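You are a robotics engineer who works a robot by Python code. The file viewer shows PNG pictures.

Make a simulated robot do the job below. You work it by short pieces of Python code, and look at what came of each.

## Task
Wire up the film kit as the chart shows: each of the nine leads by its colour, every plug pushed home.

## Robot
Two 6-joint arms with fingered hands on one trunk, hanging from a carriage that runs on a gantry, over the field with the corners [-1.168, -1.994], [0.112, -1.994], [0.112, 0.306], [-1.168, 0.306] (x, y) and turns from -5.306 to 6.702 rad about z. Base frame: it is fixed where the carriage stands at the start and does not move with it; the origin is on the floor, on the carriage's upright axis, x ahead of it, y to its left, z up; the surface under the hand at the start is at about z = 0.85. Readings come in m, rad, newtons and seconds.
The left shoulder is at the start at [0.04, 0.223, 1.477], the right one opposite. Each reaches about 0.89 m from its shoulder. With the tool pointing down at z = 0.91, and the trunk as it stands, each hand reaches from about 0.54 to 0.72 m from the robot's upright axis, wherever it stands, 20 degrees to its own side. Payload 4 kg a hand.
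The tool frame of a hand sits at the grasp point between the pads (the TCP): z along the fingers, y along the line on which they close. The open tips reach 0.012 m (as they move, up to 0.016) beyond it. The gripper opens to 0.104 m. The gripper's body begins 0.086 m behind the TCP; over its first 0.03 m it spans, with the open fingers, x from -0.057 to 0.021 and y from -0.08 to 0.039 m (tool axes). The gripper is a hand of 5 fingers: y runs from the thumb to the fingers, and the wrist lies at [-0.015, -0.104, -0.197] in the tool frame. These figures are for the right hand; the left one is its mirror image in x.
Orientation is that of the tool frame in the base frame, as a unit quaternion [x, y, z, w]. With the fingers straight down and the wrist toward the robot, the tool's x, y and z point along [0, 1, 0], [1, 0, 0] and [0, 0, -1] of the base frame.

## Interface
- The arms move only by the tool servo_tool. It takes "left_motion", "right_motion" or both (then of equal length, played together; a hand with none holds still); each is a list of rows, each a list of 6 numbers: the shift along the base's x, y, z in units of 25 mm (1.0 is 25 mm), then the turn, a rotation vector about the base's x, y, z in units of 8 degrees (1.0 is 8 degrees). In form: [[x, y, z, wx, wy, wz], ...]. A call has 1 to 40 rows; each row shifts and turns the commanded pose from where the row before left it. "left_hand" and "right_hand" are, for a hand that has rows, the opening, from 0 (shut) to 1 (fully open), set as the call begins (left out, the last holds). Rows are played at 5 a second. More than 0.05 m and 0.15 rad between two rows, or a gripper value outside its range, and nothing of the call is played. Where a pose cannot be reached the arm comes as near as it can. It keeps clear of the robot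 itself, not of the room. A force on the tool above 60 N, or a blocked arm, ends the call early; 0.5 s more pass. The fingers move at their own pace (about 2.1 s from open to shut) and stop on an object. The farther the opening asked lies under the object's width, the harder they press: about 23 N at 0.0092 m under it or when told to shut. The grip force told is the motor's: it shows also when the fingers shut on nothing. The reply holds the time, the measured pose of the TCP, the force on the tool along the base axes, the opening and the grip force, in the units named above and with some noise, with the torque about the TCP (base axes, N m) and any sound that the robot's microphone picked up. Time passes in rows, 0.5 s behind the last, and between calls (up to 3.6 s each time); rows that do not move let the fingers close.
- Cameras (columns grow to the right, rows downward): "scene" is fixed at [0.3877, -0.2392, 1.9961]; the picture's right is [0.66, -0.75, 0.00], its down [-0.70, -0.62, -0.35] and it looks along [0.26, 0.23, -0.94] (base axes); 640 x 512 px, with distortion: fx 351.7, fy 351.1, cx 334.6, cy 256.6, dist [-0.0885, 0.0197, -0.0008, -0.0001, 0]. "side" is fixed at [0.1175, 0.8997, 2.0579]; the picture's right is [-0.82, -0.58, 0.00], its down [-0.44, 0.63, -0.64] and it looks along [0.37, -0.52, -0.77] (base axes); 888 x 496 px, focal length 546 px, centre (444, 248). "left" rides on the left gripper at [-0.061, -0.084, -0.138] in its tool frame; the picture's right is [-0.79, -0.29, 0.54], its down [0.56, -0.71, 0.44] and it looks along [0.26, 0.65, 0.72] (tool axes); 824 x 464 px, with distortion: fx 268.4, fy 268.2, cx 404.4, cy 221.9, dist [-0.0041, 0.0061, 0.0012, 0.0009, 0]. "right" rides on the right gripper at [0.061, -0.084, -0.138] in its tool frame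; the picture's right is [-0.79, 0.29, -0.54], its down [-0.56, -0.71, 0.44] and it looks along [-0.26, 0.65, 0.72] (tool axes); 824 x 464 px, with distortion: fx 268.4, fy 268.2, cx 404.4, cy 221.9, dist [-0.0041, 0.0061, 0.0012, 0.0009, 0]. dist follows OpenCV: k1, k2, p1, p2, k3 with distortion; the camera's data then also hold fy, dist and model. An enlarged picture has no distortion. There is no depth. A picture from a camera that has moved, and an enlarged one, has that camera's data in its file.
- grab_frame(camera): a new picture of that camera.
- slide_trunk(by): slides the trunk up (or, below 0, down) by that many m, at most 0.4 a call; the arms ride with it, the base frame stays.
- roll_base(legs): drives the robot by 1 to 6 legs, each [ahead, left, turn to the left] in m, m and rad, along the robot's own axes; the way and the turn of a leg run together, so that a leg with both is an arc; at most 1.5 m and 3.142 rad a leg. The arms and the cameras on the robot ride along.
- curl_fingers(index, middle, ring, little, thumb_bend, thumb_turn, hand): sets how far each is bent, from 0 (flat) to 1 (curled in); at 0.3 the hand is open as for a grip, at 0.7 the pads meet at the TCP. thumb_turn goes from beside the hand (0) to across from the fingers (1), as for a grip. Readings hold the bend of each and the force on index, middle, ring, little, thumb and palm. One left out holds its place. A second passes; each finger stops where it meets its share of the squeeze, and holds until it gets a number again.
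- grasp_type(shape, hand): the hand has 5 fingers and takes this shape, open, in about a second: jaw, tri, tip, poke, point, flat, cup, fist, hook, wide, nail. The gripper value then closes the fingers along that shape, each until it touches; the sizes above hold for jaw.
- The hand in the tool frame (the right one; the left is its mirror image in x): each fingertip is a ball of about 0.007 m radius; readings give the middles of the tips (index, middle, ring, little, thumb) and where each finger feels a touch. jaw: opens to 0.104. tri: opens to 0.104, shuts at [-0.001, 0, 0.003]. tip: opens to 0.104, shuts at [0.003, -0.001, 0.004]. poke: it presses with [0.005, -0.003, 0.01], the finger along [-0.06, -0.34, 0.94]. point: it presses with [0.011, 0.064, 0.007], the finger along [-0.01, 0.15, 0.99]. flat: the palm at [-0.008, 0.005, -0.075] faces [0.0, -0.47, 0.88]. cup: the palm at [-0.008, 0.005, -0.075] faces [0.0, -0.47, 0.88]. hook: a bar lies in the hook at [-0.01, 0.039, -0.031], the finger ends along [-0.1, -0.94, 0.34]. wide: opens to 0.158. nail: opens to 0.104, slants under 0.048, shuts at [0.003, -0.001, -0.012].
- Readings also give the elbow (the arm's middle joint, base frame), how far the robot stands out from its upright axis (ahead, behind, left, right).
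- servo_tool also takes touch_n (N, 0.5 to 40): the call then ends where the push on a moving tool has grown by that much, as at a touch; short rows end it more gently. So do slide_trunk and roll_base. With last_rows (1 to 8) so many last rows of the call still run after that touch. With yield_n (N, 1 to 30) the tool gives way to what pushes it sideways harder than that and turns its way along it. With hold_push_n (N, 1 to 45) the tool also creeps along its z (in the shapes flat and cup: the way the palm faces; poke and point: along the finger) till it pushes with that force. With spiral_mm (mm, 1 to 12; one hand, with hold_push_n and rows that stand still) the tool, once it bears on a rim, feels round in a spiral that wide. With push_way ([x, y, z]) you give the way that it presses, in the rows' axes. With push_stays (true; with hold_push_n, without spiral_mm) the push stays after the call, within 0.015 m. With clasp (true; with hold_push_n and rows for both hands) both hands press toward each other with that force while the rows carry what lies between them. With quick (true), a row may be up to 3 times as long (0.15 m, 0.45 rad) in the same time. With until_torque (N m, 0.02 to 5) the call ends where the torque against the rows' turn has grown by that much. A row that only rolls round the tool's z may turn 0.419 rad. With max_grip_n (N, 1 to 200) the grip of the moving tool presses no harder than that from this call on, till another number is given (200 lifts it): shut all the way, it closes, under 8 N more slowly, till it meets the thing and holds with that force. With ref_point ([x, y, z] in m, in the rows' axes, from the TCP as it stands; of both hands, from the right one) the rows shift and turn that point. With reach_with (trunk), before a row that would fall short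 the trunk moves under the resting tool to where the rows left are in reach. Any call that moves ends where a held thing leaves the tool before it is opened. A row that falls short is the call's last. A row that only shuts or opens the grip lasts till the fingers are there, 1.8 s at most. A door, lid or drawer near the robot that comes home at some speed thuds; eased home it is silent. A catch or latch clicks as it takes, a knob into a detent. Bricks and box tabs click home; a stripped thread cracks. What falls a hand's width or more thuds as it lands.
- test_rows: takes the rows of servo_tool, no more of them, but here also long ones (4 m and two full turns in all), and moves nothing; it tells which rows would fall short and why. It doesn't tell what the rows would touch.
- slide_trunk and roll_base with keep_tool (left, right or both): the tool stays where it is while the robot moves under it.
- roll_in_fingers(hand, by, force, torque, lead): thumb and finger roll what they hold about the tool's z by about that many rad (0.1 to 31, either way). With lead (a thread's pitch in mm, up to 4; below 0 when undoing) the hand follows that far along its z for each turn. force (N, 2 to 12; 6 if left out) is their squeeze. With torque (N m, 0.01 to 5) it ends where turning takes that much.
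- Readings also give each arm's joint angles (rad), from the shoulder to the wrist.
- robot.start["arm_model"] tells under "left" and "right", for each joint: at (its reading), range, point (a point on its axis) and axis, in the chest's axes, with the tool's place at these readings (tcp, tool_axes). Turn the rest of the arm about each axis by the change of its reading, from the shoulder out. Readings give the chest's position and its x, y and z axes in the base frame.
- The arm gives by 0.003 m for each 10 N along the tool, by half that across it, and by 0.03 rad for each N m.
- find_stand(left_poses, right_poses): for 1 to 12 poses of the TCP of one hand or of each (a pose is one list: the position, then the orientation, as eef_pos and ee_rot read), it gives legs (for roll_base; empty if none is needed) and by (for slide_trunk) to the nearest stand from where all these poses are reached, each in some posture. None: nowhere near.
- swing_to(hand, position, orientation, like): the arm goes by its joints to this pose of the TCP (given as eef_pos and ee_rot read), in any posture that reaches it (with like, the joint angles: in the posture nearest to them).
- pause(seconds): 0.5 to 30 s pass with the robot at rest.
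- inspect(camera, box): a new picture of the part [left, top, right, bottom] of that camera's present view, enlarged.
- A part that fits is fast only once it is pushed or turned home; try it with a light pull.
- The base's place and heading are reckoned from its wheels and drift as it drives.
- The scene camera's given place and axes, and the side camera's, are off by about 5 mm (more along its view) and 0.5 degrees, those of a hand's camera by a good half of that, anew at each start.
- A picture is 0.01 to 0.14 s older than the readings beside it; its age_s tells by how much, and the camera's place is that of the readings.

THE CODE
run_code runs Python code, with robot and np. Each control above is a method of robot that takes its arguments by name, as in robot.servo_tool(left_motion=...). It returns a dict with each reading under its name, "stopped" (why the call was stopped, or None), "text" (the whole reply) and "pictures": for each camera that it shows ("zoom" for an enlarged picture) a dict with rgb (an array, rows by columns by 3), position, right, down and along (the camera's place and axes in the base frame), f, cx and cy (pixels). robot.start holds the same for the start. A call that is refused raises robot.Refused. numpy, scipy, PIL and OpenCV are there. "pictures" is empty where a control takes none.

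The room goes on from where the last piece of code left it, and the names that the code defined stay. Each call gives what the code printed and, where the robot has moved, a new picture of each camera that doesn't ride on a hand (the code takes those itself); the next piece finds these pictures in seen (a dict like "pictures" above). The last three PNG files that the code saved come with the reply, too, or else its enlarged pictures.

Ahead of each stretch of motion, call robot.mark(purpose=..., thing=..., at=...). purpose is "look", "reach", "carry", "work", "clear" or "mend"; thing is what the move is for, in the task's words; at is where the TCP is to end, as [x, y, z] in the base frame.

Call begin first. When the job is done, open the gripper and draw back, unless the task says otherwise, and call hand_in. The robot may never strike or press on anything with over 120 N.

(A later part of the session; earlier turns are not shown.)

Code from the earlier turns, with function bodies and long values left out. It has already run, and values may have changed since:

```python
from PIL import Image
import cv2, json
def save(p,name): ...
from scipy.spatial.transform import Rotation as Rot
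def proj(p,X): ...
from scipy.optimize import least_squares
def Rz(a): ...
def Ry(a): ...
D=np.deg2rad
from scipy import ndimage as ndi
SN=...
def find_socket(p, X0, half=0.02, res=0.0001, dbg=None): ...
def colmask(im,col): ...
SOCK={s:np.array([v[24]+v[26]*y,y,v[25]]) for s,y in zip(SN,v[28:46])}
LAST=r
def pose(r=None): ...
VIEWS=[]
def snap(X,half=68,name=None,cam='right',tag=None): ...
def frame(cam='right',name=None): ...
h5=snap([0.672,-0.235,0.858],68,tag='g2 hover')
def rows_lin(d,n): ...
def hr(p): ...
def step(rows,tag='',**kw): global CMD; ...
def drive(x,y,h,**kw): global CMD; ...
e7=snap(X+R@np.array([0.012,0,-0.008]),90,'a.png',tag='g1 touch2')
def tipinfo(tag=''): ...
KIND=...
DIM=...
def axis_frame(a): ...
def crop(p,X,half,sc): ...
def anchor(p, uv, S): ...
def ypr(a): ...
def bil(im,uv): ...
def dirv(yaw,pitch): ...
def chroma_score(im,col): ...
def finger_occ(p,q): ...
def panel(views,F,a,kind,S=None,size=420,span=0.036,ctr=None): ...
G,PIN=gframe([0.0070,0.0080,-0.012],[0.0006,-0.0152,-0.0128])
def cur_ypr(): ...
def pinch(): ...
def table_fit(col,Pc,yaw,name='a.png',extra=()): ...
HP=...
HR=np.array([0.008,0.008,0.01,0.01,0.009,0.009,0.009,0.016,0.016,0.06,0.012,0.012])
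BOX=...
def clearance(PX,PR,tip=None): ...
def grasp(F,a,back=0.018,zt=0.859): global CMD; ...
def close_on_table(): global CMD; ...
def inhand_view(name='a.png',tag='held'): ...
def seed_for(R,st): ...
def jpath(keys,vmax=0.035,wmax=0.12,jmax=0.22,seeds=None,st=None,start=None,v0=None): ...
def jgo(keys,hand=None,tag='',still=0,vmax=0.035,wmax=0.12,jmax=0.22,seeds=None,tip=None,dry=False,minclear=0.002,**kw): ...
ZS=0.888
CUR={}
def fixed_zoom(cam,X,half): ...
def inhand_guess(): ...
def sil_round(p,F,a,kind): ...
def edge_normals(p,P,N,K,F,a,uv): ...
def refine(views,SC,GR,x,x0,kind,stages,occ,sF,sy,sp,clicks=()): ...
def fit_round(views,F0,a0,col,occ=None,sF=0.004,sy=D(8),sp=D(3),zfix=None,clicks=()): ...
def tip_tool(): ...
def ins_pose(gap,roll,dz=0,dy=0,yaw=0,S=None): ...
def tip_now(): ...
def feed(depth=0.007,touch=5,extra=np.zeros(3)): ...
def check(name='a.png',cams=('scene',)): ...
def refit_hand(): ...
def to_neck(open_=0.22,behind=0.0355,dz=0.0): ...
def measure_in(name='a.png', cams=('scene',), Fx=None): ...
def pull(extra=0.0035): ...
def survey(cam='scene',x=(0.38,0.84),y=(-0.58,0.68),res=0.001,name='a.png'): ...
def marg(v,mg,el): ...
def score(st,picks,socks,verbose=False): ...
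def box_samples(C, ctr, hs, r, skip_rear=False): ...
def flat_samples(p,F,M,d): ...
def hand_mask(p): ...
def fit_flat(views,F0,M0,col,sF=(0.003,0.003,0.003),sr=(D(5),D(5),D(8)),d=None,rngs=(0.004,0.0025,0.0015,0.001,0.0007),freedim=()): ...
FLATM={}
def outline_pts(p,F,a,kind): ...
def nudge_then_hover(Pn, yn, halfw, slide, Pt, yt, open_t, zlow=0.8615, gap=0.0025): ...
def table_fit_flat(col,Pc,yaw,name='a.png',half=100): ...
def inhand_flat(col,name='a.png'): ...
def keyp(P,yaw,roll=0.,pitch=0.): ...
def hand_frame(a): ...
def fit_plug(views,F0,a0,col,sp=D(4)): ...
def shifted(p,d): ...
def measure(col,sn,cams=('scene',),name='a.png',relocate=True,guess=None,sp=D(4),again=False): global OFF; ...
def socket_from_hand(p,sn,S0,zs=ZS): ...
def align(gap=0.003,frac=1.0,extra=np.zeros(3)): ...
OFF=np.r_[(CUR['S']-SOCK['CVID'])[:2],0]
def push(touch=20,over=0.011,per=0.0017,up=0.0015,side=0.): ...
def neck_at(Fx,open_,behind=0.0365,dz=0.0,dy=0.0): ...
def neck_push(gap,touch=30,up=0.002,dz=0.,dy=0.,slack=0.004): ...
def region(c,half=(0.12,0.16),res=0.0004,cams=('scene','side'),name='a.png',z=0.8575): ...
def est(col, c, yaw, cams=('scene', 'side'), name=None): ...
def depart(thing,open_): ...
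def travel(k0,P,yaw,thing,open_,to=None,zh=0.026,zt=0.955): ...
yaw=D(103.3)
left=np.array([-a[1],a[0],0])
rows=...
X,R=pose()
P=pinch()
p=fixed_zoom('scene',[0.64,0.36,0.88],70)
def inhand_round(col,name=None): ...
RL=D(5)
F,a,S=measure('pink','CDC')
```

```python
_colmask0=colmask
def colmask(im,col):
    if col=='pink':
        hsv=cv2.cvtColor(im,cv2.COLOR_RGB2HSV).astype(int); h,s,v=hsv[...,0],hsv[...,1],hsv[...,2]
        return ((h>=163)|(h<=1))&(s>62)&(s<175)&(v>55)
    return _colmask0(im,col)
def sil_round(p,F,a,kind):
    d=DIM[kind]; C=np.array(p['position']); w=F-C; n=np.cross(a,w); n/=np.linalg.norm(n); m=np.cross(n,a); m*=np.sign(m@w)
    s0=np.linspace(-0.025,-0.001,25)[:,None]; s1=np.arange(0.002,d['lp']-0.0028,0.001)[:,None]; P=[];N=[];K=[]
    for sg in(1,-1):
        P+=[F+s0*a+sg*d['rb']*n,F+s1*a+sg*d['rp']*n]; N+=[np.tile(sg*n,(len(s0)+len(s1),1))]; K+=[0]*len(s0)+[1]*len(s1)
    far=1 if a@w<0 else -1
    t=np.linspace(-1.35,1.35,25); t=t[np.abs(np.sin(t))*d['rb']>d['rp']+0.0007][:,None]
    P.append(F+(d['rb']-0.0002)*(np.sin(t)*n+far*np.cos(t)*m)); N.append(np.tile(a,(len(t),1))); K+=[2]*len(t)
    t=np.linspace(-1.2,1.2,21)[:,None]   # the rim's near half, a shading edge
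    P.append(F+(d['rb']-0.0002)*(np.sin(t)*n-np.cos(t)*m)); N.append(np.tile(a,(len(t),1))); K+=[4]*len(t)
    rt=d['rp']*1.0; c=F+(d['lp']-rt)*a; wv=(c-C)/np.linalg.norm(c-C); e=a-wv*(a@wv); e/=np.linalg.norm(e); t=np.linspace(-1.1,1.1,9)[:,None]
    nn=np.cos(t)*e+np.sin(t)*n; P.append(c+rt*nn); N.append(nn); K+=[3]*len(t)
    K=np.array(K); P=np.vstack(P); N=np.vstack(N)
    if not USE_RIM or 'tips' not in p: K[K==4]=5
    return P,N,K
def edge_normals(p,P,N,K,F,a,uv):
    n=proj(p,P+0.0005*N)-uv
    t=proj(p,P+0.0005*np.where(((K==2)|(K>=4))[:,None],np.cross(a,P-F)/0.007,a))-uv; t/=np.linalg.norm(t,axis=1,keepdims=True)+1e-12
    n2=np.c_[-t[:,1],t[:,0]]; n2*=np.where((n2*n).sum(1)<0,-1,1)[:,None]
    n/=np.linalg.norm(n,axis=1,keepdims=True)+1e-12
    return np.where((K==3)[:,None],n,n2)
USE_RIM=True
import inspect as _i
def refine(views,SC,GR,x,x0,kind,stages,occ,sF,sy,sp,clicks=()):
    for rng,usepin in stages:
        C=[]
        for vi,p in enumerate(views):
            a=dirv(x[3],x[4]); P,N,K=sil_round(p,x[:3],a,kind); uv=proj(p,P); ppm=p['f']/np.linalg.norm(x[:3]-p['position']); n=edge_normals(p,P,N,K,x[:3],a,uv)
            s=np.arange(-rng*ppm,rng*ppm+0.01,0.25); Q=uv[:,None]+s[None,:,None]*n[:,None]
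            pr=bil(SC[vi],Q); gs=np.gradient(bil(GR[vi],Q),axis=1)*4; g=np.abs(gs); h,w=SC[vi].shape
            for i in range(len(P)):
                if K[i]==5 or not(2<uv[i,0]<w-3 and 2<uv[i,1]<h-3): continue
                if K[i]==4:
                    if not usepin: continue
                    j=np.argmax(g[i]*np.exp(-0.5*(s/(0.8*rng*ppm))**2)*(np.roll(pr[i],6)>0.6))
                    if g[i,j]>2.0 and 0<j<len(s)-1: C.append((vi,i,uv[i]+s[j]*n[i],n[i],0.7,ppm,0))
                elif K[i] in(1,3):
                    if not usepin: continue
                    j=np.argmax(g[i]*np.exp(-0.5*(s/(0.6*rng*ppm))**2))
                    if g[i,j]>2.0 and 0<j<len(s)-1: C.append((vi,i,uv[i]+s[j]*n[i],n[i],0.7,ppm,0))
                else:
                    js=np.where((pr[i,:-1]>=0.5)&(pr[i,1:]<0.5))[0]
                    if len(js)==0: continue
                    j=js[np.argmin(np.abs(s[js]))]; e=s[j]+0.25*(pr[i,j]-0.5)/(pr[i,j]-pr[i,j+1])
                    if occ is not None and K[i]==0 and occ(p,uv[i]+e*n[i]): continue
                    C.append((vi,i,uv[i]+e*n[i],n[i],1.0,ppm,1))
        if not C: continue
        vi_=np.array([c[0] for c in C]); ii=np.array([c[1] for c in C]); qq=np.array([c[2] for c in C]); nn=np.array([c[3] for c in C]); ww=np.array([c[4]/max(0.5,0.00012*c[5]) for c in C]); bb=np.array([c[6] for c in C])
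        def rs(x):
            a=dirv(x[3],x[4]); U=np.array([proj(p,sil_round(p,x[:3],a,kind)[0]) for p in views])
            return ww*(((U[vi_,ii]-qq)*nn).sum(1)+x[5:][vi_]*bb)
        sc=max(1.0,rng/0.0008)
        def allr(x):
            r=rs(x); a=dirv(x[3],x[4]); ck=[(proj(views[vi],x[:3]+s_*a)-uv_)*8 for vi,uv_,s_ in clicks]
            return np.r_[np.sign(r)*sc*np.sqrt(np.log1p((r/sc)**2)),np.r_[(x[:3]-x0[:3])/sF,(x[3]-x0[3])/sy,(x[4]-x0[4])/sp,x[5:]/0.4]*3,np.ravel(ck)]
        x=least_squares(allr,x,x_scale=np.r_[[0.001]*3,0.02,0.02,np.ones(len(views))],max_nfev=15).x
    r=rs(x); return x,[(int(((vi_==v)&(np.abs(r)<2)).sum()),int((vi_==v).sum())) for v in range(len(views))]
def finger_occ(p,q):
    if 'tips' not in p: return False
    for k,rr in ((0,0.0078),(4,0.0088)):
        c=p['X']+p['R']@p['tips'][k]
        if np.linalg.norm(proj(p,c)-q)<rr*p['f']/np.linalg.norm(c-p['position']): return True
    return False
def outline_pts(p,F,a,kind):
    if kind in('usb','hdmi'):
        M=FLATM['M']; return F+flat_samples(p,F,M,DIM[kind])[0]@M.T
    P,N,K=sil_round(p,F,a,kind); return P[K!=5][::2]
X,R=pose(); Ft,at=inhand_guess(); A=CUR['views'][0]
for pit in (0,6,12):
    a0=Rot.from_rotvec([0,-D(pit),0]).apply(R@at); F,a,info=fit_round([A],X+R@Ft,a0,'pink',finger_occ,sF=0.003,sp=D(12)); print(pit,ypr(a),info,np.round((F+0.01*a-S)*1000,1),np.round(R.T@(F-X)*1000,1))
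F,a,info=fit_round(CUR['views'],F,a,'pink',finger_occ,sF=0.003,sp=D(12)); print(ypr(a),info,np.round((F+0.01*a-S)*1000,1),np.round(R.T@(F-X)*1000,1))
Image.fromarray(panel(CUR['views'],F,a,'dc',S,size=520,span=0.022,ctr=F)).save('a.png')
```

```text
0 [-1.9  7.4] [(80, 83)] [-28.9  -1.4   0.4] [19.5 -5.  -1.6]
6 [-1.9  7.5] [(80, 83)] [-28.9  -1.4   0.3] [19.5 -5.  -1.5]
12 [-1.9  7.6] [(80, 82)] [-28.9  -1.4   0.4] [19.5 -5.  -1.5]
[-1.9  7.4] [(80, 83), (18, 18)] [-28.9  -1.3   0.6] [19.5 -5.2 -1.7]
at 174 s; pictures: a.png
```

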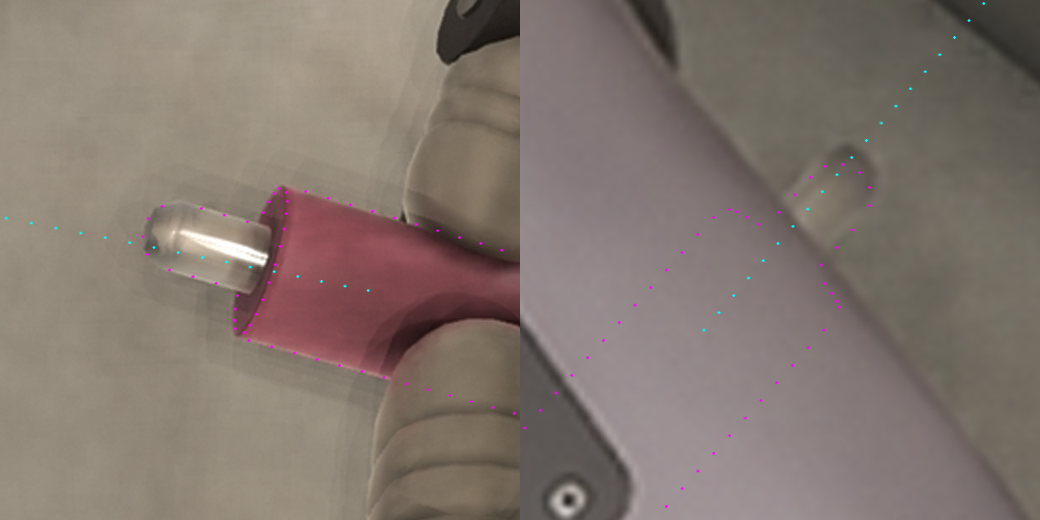

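```python
def calib(p,col,c,yaw):
    p=hr(p); kind=KIND[col]; a0=dirv(yaw,0); zc=0.8485+DIM[kind]['rb']
    F,a,info=fit_round([p],np.r_[c,zc]+0.014*a0,a0,col,finger_occ,zfix=0.00005,sp=D(0.1))
    F2,a2,info2=fit_round([p],F,a,col,finger_occ,sF=0.02,sp=D(8)); k=np.linalg.norm(F-p['position'])/np.linalg.norm(F2-p['position'])
    print(p['tag'],'free z',round(F2[2],4),'vs',round(zc,4),'pitch',ypr(a2)[1],'size factor',round(k,4),info2)
tv=[p for p in VIEWS if p['tag']=='pink table']
calib(tv[0],'pink',[0.5323,0.5057],D(113.8)); calib(tv[2],'pink',[0.5733,0.5028],D(102.5)); calib(tv[3],'pink',[0.5835,0.5066],D(98))
calib([p for p in VIEWS if p['tag']=='green table'][1],'green',[0.5752,-0.1423],D(184.4)); calib(e7,'green',[0.710,0.0845],D(66)); calib(h5,'green',[0.672,-0.234],D(83))
```

```text
pink table free z 0.8506 vs 0.855 pitch -0.3 size factor 0.9749 [(93, 93)]
pink table free z 0.8509 vs 0.855 pitch -0.1 size factor 0.9761 [(96, 96)]
pink table free z 0.8512 vs 0.855 pitch -0.4 size factor 0.9744 [(93, 94)]
green table free z 0.8526 vs 0.8555 pitch -1.8 size factor 0.9833 [(136, 138)]
g1 touch2 free z 0.8544 vs 0.8555 pitch -1.3 size factor 0.9924 [(145, 147)]
g2 hover free z 0.854 vs 0.8555 pitch -1.4 size factor 0.9928 [(145, 148)]
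at 174 s; pictures: none, as the robot has not moved
```

```python
DIM['dc'].update(rb=0.00635,rp=0.0027,lp=0.0098); DIM['jack'].update(rb=0.00695,lp=0.0308)
def fit_round(views,F0,a0,col,occ=None,sF=0.004,sy=D(8),sp=D(3),zfix=None,clicks=()):
    kind=KIND[col]; SC=[chroma_score(p['rgb'],col) for p in views]; GR=[cv2.GaussianBlur(p['rgb'].astype(np.float32).mean(2),(0,0),0.8) for p in views]
    x0=np.r_[F0,np.arctan2(a0[1],a0[0]),np.arcsin(a0[2]/np.linalg.norm(a0)),np.zeros(len(views))]; sF=np.array([sF,sF,zfix or sF])
    x,info=refine(views[:1],SC,GR,x0[:6].copy(),x0[:6],kind,((0.007,0),(0.004,0),(0.002,0),(0.0016,1),(0.001,1),(0.0007,1)),occ,sF,sy,sp)
    F=x[:3]; a=dirv(x[3],x[4]); FITX['shift']=np.zeros(3)
    if len(views)>1:
        # the plug's place is taken from the hand camera; the other views say how far the socket lies along that camera's ray
        w=F-views[0]['position']; w/=np.linalg.norm(w); eps=np.arange(-0.007,0.0071,0.00025); sc=[]
        for ep in eps:
            bs=0
            for vi,p in enumerate(views[1:],1):
                F2=F+ep*w; P,N,K=sil_round(p,F2,a,kind); ok=K<4; P,N,K=P[ok],N[ok],K[ok]; uv=proj(p,P); nn=edge_normals(p,P,N,K,F2,a,uv); pin=(K==1)|(K==3)
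                ta=proj(p,F2+0.001*a)-proj(p,F2); U=uv[None]+np.array([-0.8,-0.4,0,0.4,0.8])[:,None,None]*ta
                g=np.minimum(np.abs(bil(GR[vi],U+nn)-bil(GR[vi],U-nn)),14)/14*np.where(K==3,1.5,1); c=np.clip(bil(SC[vi],U-nn)-bil(SC[vi],U+nn),0,1)*1.5
                bs+=(np.where(pin,g,c).sum(1)-np.array([1,0.25,0,0.25,1])).max()
            sc.append(bs)
        sc=np.array(sc); j=np.argmax(ndi.gaussian_filter1d(sc,1)-0.5*(eps/0.004)**2); FITX['shift']=-eps[j]*w; info=info+[('second view',round(eps[j]*1000,1),round(float(sc[j]),1),round(float(np.median(sc)),1))]
    return F,a,info
FITX={}
def measure(col,sn,cams=('scene',),name='a.png',relocate=True,guess=None,sp=D(10),again=False,use2=True):
    global OFF
    X,R=pose(); Ft,at=guess or ((CUR['F'],CUR['a']) if 'F' in CUR else inhand_guess()); F0=X+R@Ft; a0=R@at
    kind=KIND[col]; lp=DIM[kind]['lp']; zs=CUR.get('zs',ZS)
    if again: views=CUR['views']; S0=CUR['S']
    else:
        S0=np.r_[(SOCK[sn]+OFF)[:2],zs]; frame(); near=np.linalg.norm(F0-S0)<0.052
        A=hr(snap((F0+S0)/2-0.012*a0 if near else F0+0.003*a0,110,tag=col+' '+sn)); As=A if near else hr(snap(S0,100,tag=sn))
        if relocate:
            fs=socket_from_hand(As,sn,S0,zs); print('   sockets seen',[(n,np.round((P-S0)[:2]*1000,1).tolist()) for n,P in fs])
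            own=[P for n,P in fs if n==sn]
            if fs: S0=own[0] if own else np.mean([P for n,P in fs],0)
        views=[A]
        for c in cams:
            B=fixed_zoom(c,(F0-OFF+SOCK[sn])/2,{'scene':54,'side':74}[c]); ref=None
            for n in sorted(SN,key=lambda n:abs(SOCK[n][1]-SOCK[sn][1]))[:4]:
                ref=find_socket(B,SOCK[n],res=0.0002)
                if ref and np.abs(ref[1]-SOCK[n]).max()<0.003: B=anchor(B,ref[0],S0+SOCK[n]-SOCK[sn]); break
                ref=None
            if ref is None: B=shifted(B,S0-SOCK[sn]); print('   no socket seen by',c)
            views.append(B)
    if kind in('usb','hdmi'):
        Fh,Mh,info,_=fit_flat(views[:1],F0,R@CUR['M'],col,rngs=(0.003,0.002,0.0013,0.0009,0.0007)); F,M=Fh,Mh; w=S0-views[0]['position']; w/=np.linalg.norm(w)
        print('   hand only',np.round(np.rad2deg(Rot.from_matrix(M).as_euler('ZYX')),1),np.round((Fh+lp*Mh[:,0]-S0)*1000,1))
        if len(views)>1 and use2:
            for it in range(4):
                F,M,info,_=fit_flat(views,Fh,Mh,col,rngs=(0.002,0.0013,0.0009,0.0007)); d=((Fh-F)@w)*w*1.15
                if np.linalg.norm(d)<0.0002 or it==3: break
                S0=S0+d; views=views[:1]+[shifted(B,d) for B in views[1:]]
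        a=M[:,0]; FLATM.update(M=M); CUR.update(M=R.T@M,up=R.T@M[:,2]); print('   roll',round(np.rad2deg(Rot.from_matrix(M).as_euler('ZYX'))[2],1))
    else:
        F,a,info=fit_round(views if use2 else views[:1],F0,a0,col,finger_occ,sF=0.004,sp=sp)
        w=S0-views[0]['position']; w/=np.linalg.norm(w); d=w*(FITX['shift']@w); S0=S0+d; views=views[:1]+[shifted(B,d) for B in views[1:]]
    OFF=np.r_[(S0-SOCK[sn])[:2],0]; CUR.update(F=R.T@(F-X),a=R.T@a,S=S0,zs=S0[2],views=views,col=col,sn=sn)
    print('   tip-S',np.round((F+lp*a-S0)*1000,1),'yaw,pitch',ypr(a),info,'F tool',np.round(CUR['F']*1000,1),'a',np.round(CUR['a'],3),'S',np.round(S0,4))
    Image.fromarray(panel(views,F,a,kind,S0,span=0.036 if kind=='jack' else 0.024,ctr=F+(0.008 if kind=='jack' else 0.003)*a)).save(name); return F,a,S0
F,a,S=measure('pink','CDC',again=True)
```

```text
tip-S [-29.2  -0.7   2.2] yaw,pitch [-2.2  7.6] [(78, 79), ('second view', np.float64(-1.2), 15.8, 8.1)] F tool [19.7 -5.4 -2.2] a [ 0.964 -0.209  0.166] S [ 0.8023 -0.1453  0.8859]
at 174 s; pictures: a.png
```

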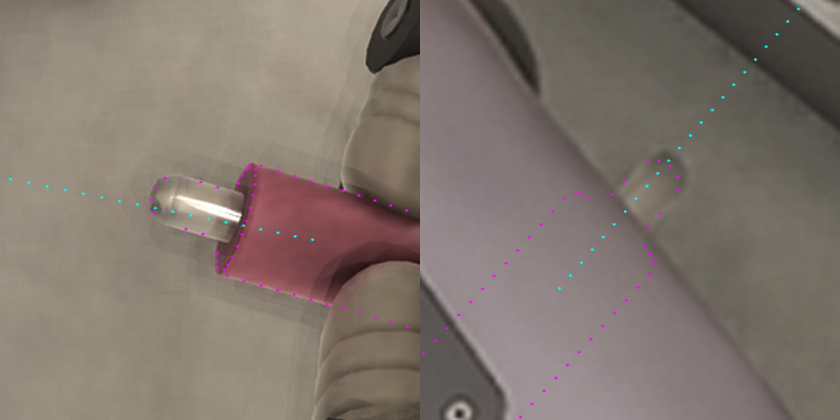

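```python
align(0.005,frac=0.8)
F,a,S=measure('pink','CDC',relocate=False,use2=False)
print(clearance([pose()[0]+[0.011,0,0]]*3,[pose()[1]]*3))
```

```text
align t 175.9   X [ 0.7716 -0.1495  0.8825] F [0.3, 0.0, 0.0] T [0.01, 0.01, -0.01] w 0.0052 ff 7.6 8.7 0.1
    err mm [ 1.3 -2.1  1.8] deg [-0.3 -0.2 -0.2]
    tip-S by reading [-1.4 -3.8  3.2]
   no socket seen by scene
   tip-S [-1.8 -5.8  0.7] yaw,pitch [-3.9 -0.7] [(58, 64)] F tool [19.2 -3.8 -0.4] a [ 0.967 -0.151  0.205] S [ 0.8023 -0.1453  0.8859]
((0.003, 2, 2, 0), 0.037)
at 176 s; pictures: scene, side, a.png
```

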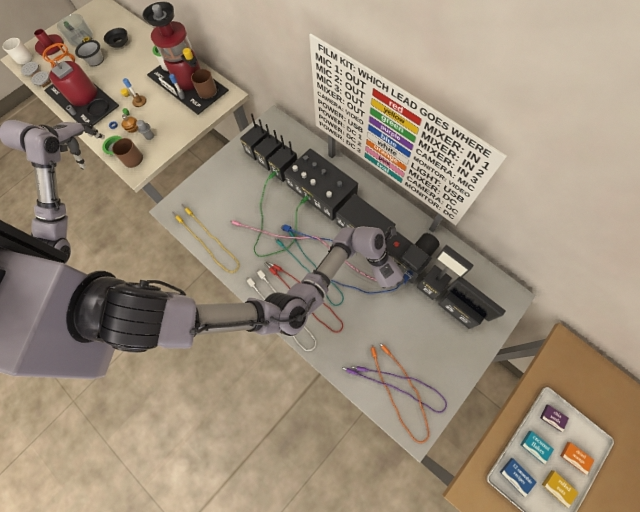

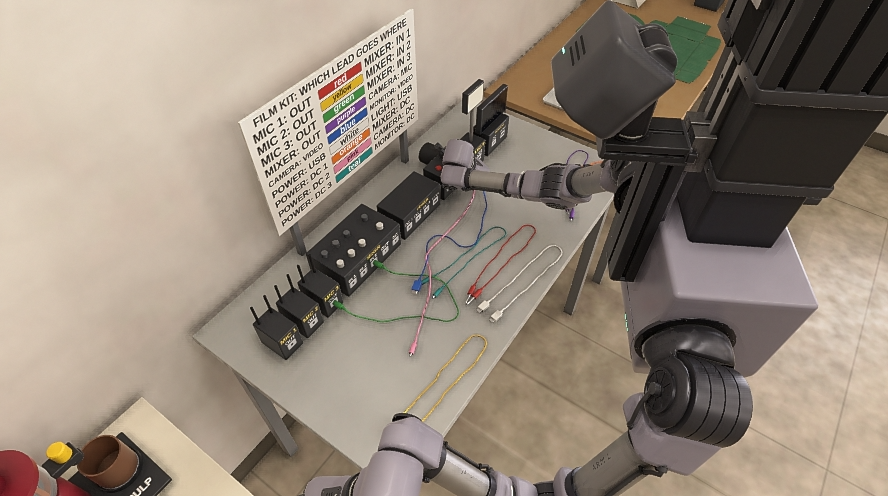

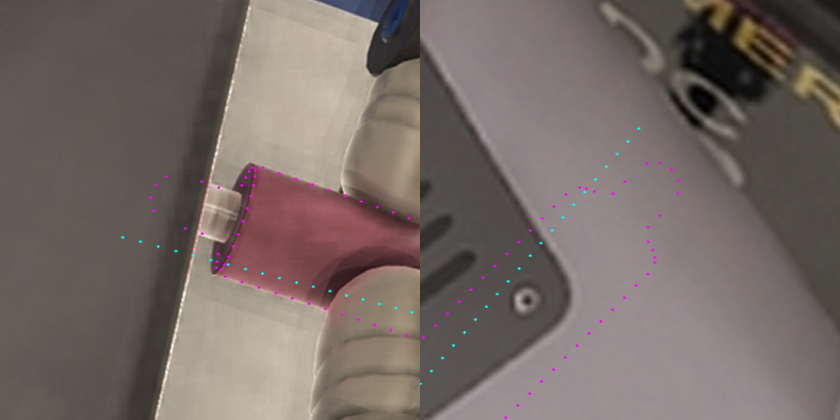

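```python
CUR.update(F=np.array([0.0197,-0.0054,-0.0022]),a=np.array([0.964,-0.209,0.166])/np.linalg.norm([0.964,-0.209,0.166]))
def trim(tol=0.0013,gap=0.003,gain=0.75,n=2):
    for i in range(n):
        e=tip_now()-CUR['S']
        if np.linalg.norm(e[1:])<tol: break
        d=-e*gain; d[0]=min(0,-gap-e[0])*0.5
        step(rows_lin(d,1)+[[0]*6],'trim'); print('    tip-S by reading',np.round((tip_now()-CUR['S'])*1000,1))
robot.mark(purpose='work',thing='push pink plug into CAMERA DC',at=[0.783,-0.146,0.879])
trim()
e=feed(depth=0.005,touch=4)
check()
```

```text
trim t 176.5   X [ 0.7691 -0.1448  0.8789] F [0.5, 0.1, 0.4] T [0.03, 0.02, -0.02] w 0.0052 ff 7.4 8.6 0.1
    tip-S by reading [-3.9  0.8 -0.5]
feed t 178.5 STOP stopped in row 6 (right hand): the force on the tool changed by as muc X [ 0.7756 -0.1455  0.8792] F [-1.9, -1.1, -0.3] T [0.05, -0.03, -0.07] w 0.0048 ff 16.7 16.1 0.2
    tip-S by reading [ 2.7  0.1 -0.3]
at 178 s; pictures: scene, side, a.png
```

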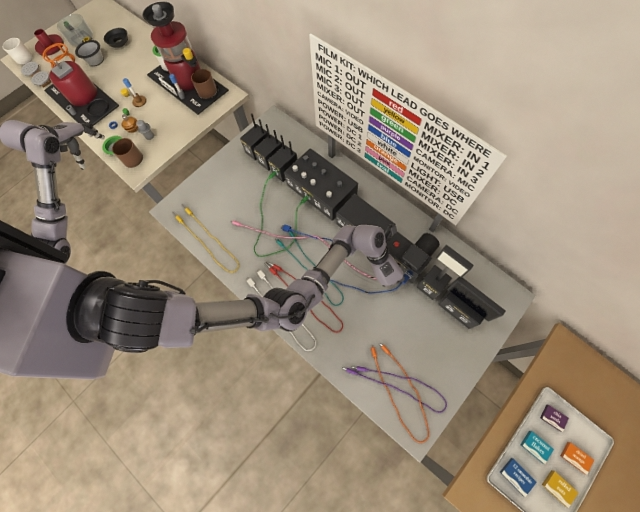

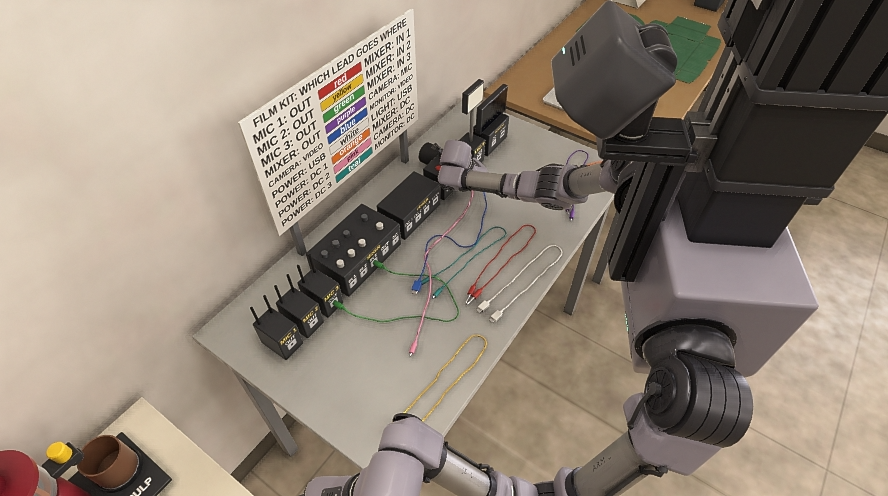

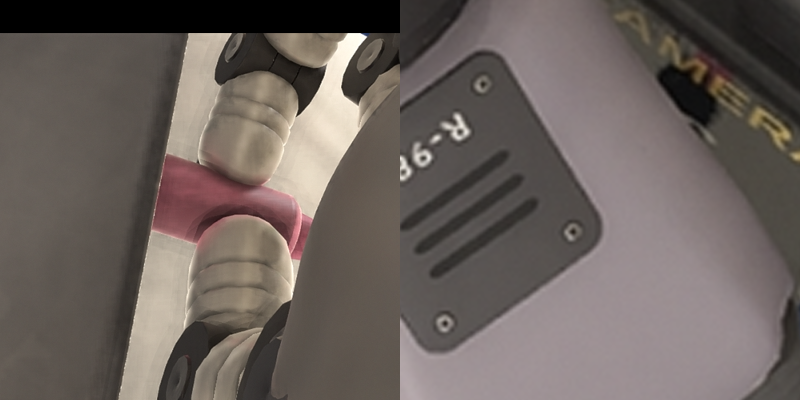

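```python
def rear_check(name='a.png'):
    X,R=pose(); A=hr(VIEWS[-1]); F=X+R@CUR['F']; a=R@CUR['a']; kind=KIND[CUR['col']]; d=DIM[kind]
    size=460; ppm=A['f']/np.linalg.norm(F-A['position']); sc=size/(2*0.024*ppm); u,v=proj(A,F-0.014*a); M=np.array([[sc,0,size/2-u*sc],[0,sc,size/2-v*sc]]); im=cv2.warpAffine(A['rgb'],M,(size,size),flags=cv2.INTER_CUBIC)
    fr=axis_frame(a); t=np.linspace(0,np.pi,15)[:,None]; P=np.r_[outline_pts(A,F,a,kind),F-0.0272*a+d['rb']*(np.cos(t)*fr[:,1]+np.sin(t)*fr[:,2])]
    for q in proj(A,P)@M[:,:2].T+M[:,2]: cv2.circle(im,(int(q[0]*4),int(q[1]*4)),4,(0,255,255),-1,cv2.LINE_AA,2)
    Image.fromarray(im).save(name)
rear_check(); tipinfo()
```

```text
tips z [0.8909 0.8937] [ 0.0066  0.0067 -0.0115] [ 0.0006 -0.0123 -0.0134] dist 0.02 gf 20.3
at 178 s; pictures: a.png
```

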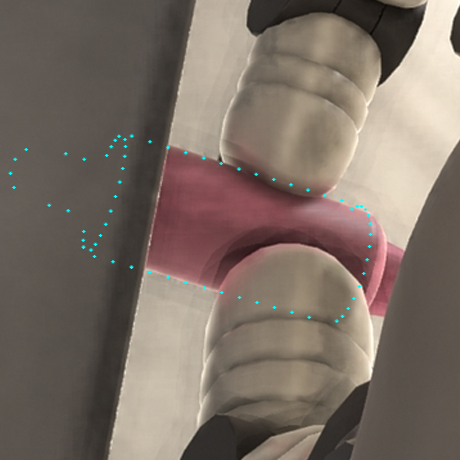

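```python
ok=push(touch=15,over=0.009,up=0.002)
check(); rear_check('b.png')
```

```text
push t 181.2 STOP stopped in row 10 (right hand): the force on the tool changed by as mu X [ 0.7857 -0.1473  0.8805] F [-6.4, -0.9, -0.5] T [0.0, -0.04, -0.03] w 0.0046 ff 21.6 20.1 0.1
    ['heard: snap']
    tips z [0.8922 0.8949] [ 0.0066  0.0067 -0.0115] [-0.0018 -0.012  -0.0137] dist 0.0206 gf 23.0
    short of home by reading -2.9 off axis [-1.7  1.1]
at 181 s; pictures: scene, side, a.png, b.png
```

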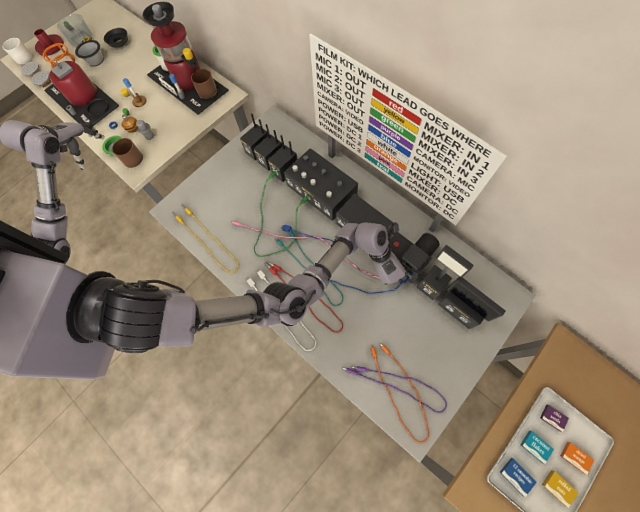

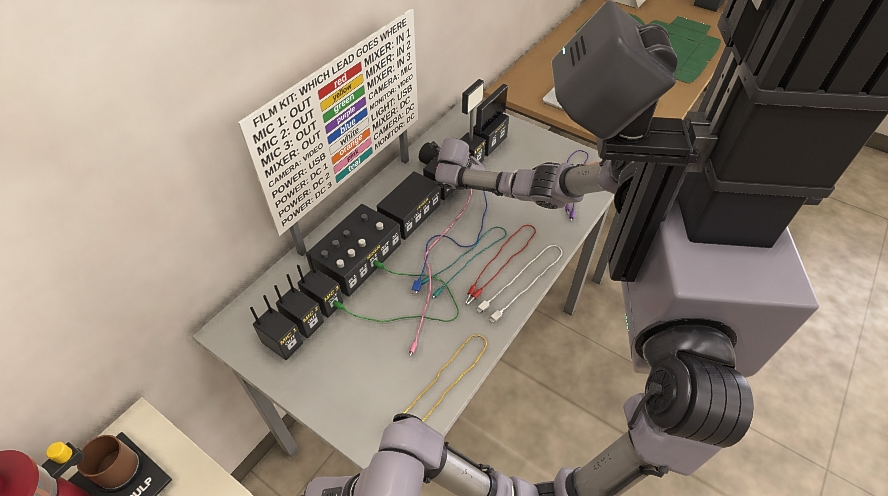

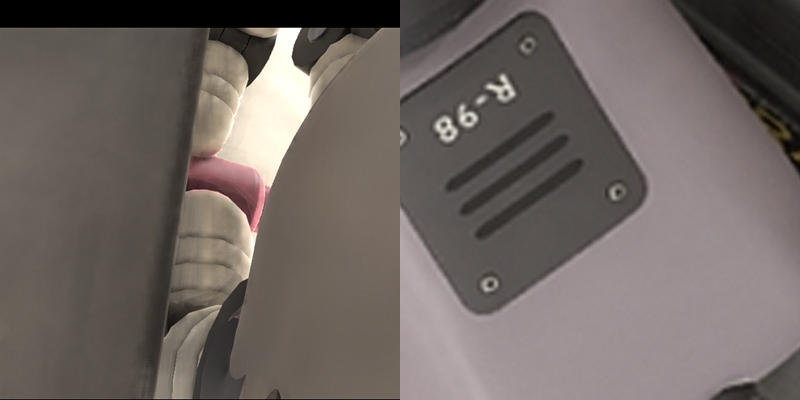

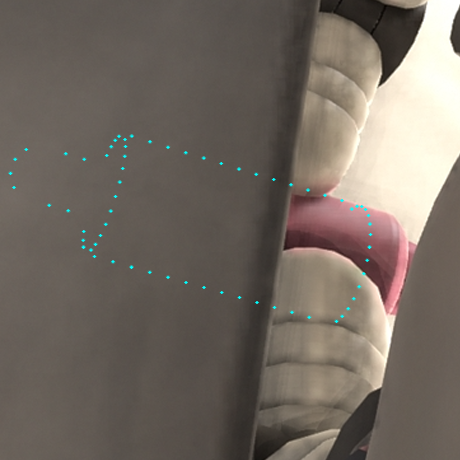

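```python
pull(0.004)
T=region([0.64,0.23],(0.13,0.22),0.0005,cams=('side',))
p=fixed_zoom('side',[0.67,0.22,0.857],74); q=crop(p,[0.67,0.21,0.857],190,2); save(q,'b.png')
```

```text
pull t 182.2   X [ 0.7839 -0.146   0.8817] F [2.7, -4.0, -2.5] T [0.02, 0.07, -0.06] w 0.0043 ff 20.6 17.4 0.1
    moved [-1.8  1.3  1.2]
at 182 s; pictures: scene, side, a.png, b.png
```

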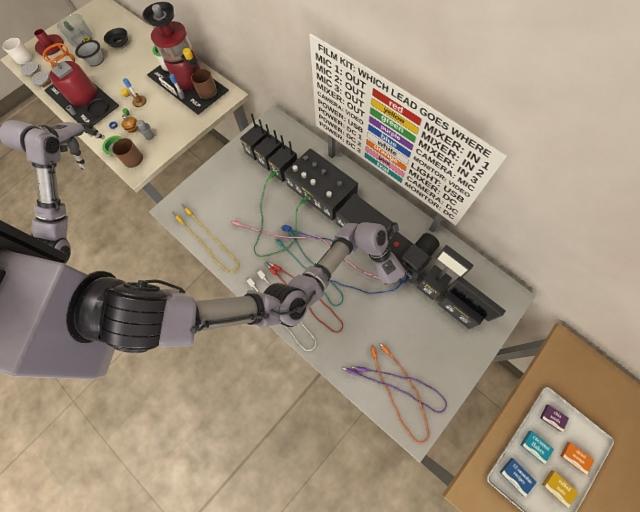

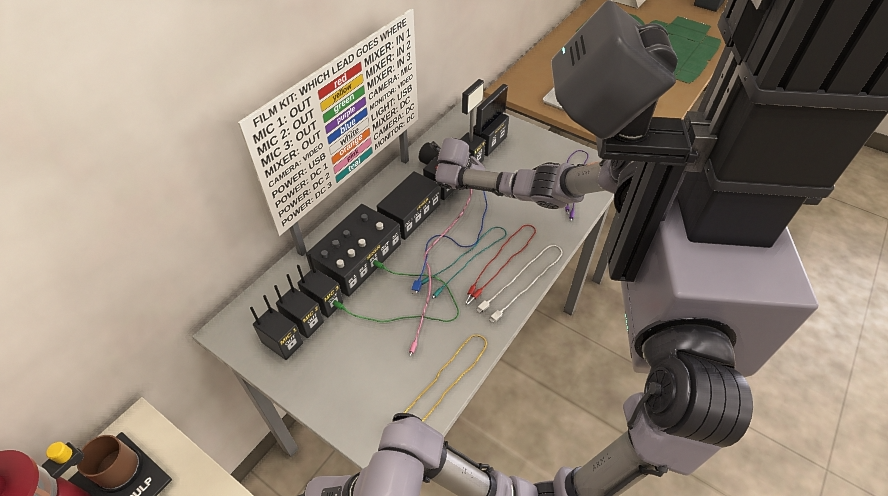

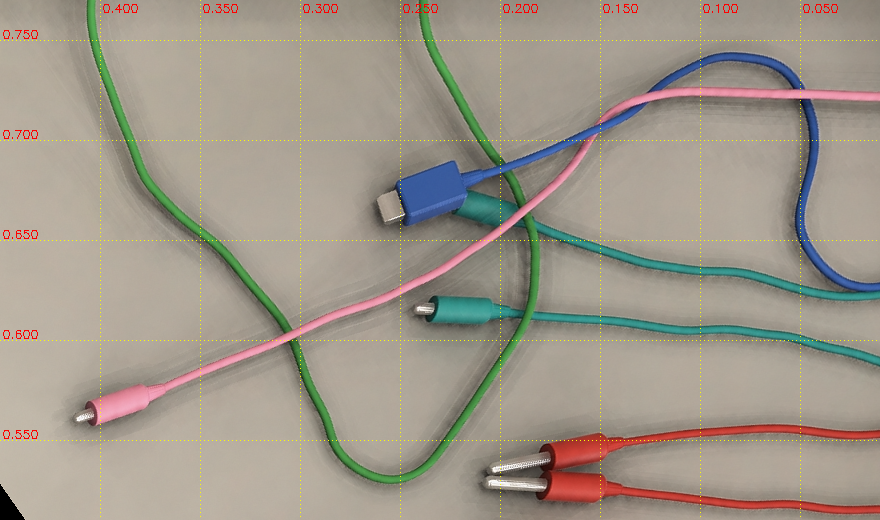

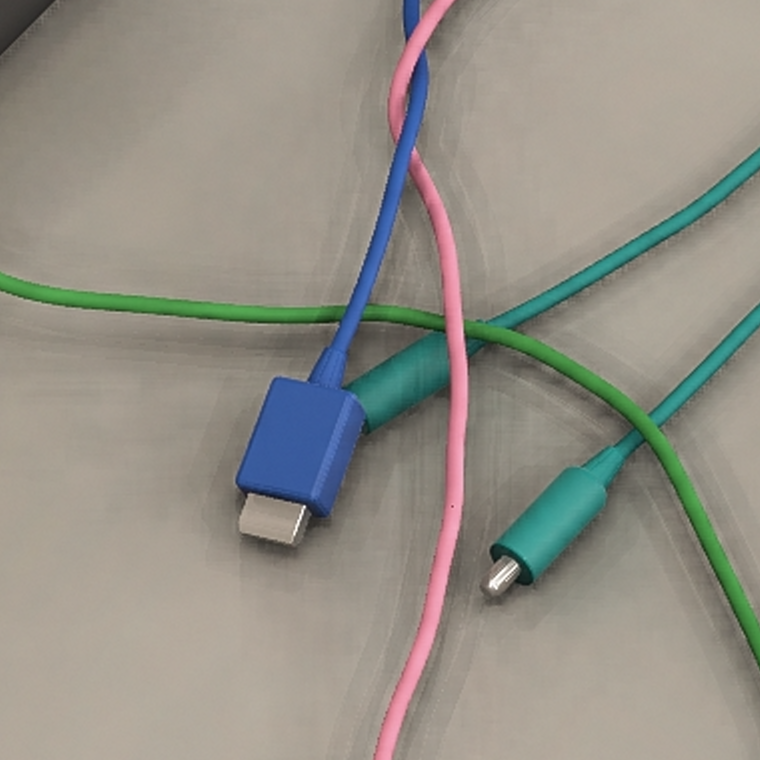

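```python
import inspect as _i
T=survey('scene',name='a.png')
T=region((0.62,0.26),(0.13,0.18),0.0004,name='b.png')
```

```text
at 182 s; pictures: a.png, b.png
```

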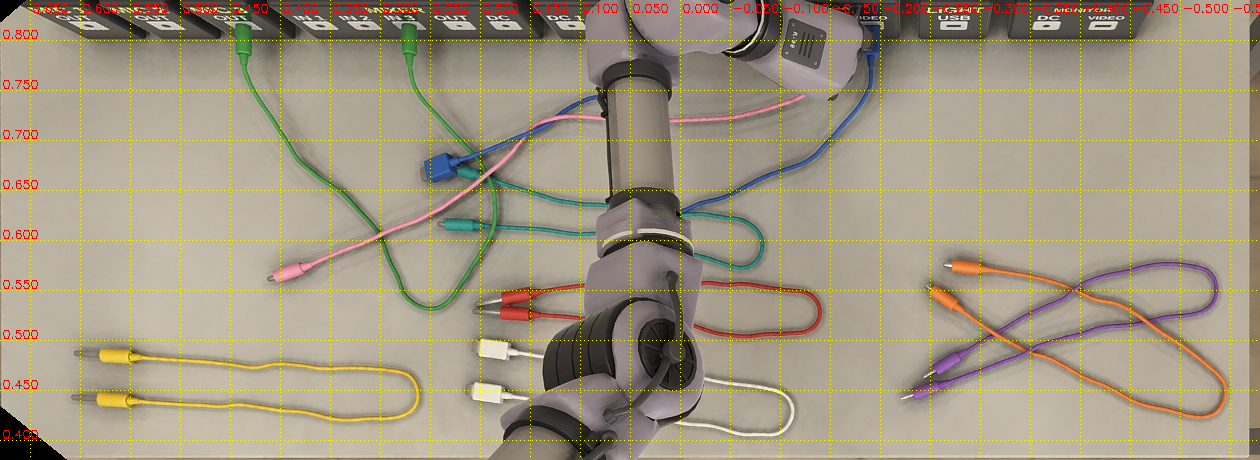

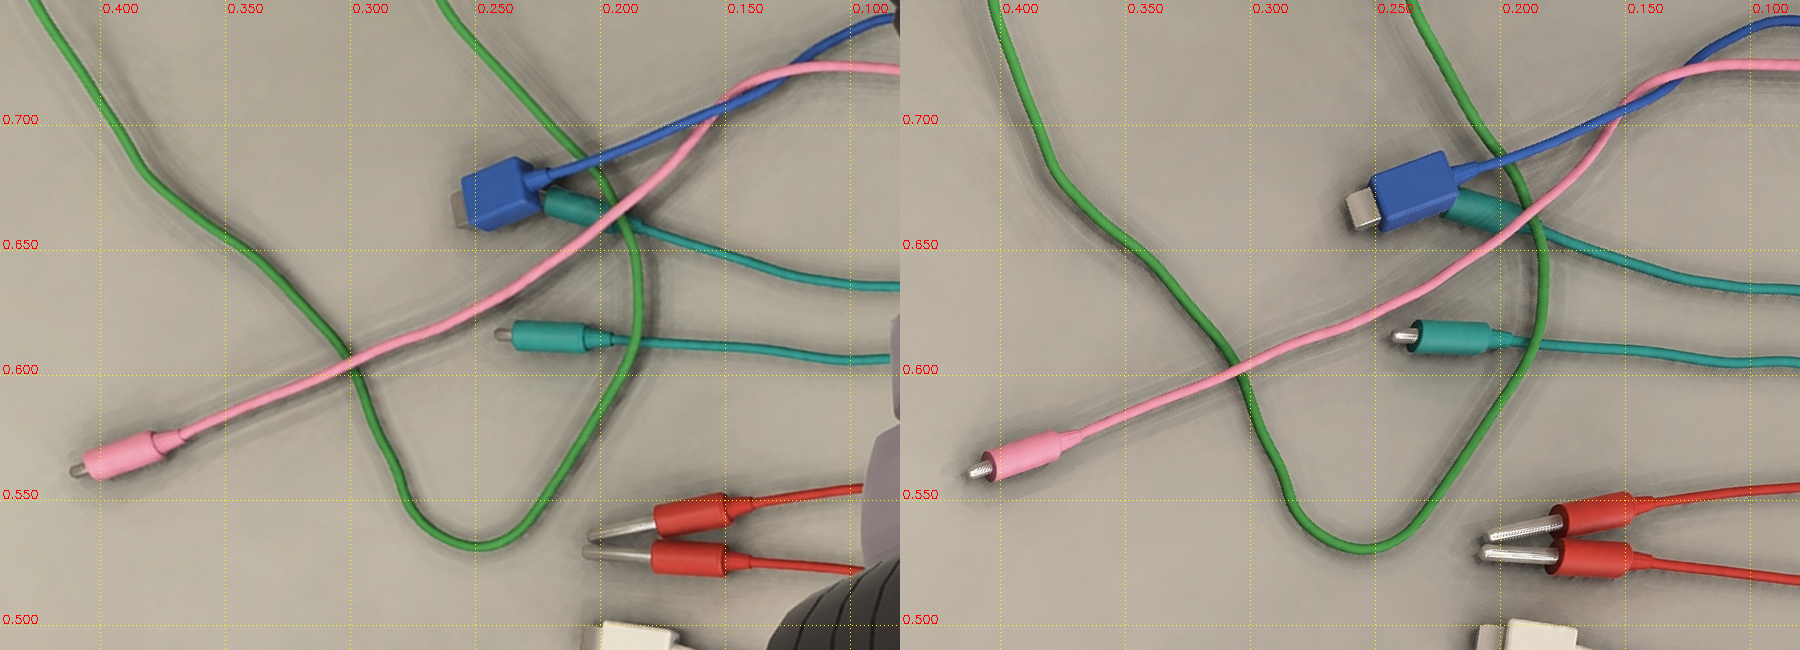

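```python
c=np.array([0.674,0.238,0.860])
V=[fixed_zoom('scene',c,54),fixed_zoom('side',c,74)]
for pit in (0,-15,-25):
    M0=Rz(D(106))@Ry(D(-pit))
    F,M,info,d=fit_flat(V,c+0.014*M0[:,0],M0,'blue',sF=(0.005,0.005,0.005),sr=(D(15),D(15),D(10)))
    print(pit,np.round(F,4),np.round(np.rad2deg(Rot.from_matrix(M).as_euler('ZYX')),1),info)
FLATM.update(M=M)
Image.fromarray(panel(V,F,M[:,0],'hdmi',size=500,span=0.045,ctr=F-0.015*M[:,0])).save('a.png')
print(np.round(HP,3),HR,BOX)
print(LAST['text'])
```

```text
0 [0.6664 0.2502 0.8632] [109.8   0.3   6. ] [(125, 127), (120, 128)]
-15 [0.6678 0.25   0.8584] [104.3  19.6   5.4] [(143, 144), (143, 149)]
-25 [0.6678 0.25   0.8584] [104.3  19.8   5.3] [(144, 144), (143, 149)]
[[ 0.007  0.02  -0.012]
 [ 0.    -0.022 -0.013]
 [ 0.    -0.045 -0.016]
 [ 0.01   0.05  -0.04 ]
 [-0.01   0.015 -0.032]
 [-0.03   0.012 -0.036]
 [-0.05   0.008 -0.044]
 [ 0.061 -0.084 -0.138]
 [ 0.07  -0.09  -0.14 ]
 [-0.015 -0.104 -0.197]
 [ 0.015  0.02  -0.08 ]
 [-0.055  0.02  -0.08 ]] [0.008 0.008 0.01  0.01  0.009 0.009 0.009 0.016 0.016 0.06  0.012 0.012] [((0.802, 0.92), (-0.45, 0.6), (0.84, 0.94)), ((0.83, 0.9), (0.15, 0.37), (0.84, 0.957)), ((0.812, 0.9), (-0.21, -0.06), (0.84, 0.962)), ((0.86, 0.9), (0.385, 0.6), (0.84, 1.0)), ((0.833, 0.86), (-0.315, -0.23), (1.07, 1.135)), ((0.838, 0.853), (-0.28, -0.265), (0.9, 1.08)), ((0.835, 0.86), (-0.472, -0.32), (0.9, 1.037)), ((0.95, 1.1), (-0.3, 0.45), (0.84, 1.5))]
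time_s: 182.2
left_eef_pos: [0.3935, 0.8015, 1.1096]
left_ee_rot: [0.503, 0.864, -0.001, 0.0]
left_force: [-0.4, -0.2, -0.4]
left_mean force: [0.0, 0.24, -0.43]
left_torque: [0.0, 0.02, 0.01]
left_width: 0.1039
left_gripper_force: 0.0
left_shape: jaw
left_bend: [0.3, 0.3, 0.3, 0.3, 0.3, 0.98]
left_finger forces: [0.1, 0.1, 0.1, 0.1, 0.0, 0.0]
left_fingertips: [[-0.0116, 0.0575, 0.0026], [0.0107, 0.0587, 0.0035], [0.0316, 0.0593, 0.0], [0.0545, 0.0547, -0.0179], [0.0002, -0.0592, 0.0021]]
left_joint angles: [0.33, 0.229, 0.0, 2.056, 0.22, -1.728, 0.108]
left_elbow: [0.1016, 0.6139, 1.1042]
right_eef_pos: [0.7839, -0.146, 0.8817]
right_ee_rot: [0.988, -0.116, 0.094, -0.043]
right_force: [2.7, -4.0, -2.5]
right_mean force: [1.33, -3.89, -3.66]
right_torque: [0.02, 0.07, -0.06]
right_width: 0.0043
right_gripper_force: 22.9
right_shape: nail
right_bend: [0.75, 1.0, 1.0, 1.0, 0.5, 1.0]
right_finger forces: [20.6, 0.0, 0.1, 0.0, 17.4, 0.1]
right_fingertips: [[0.0066, 0.0067, -0.0115], [-0.0099, -0.0024, -0.0592], [-0.0274, -0.0041, -0.0661], [-0.0429, -0.0067, -0.0711], [-0.0015, -0.0121, -0.0145]]
right_touch: [[0.0066, 0.0031, -0.0071], -, -, -, [0.0006, -0.0071, -0.009]]
right_joint angles: [0.337, 0.609, 0.0, 0.862, 0.023, -1.396, 2.11]
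right_elbow: [0.447, -0.0206, 1.1537]
right joints allow a turn about the tool's z of: [0.349, -1.745]
trunk travel left (down, up): [-0.582, 0.218]
robot x, y, heading: [0.1026, 0.2628, 0.516]
stands out: [0.597, 0.094, 0.384, 0.744]
chest position: [0.0987, 0.2635, 1.4085]
chest axes: [[0.8694, 0.4941, -0.0002], [-0.4941, 0.8694, -0.0004], [0.0, 0.0005, 1.0]]
at 182 s; pictures: a.png
```

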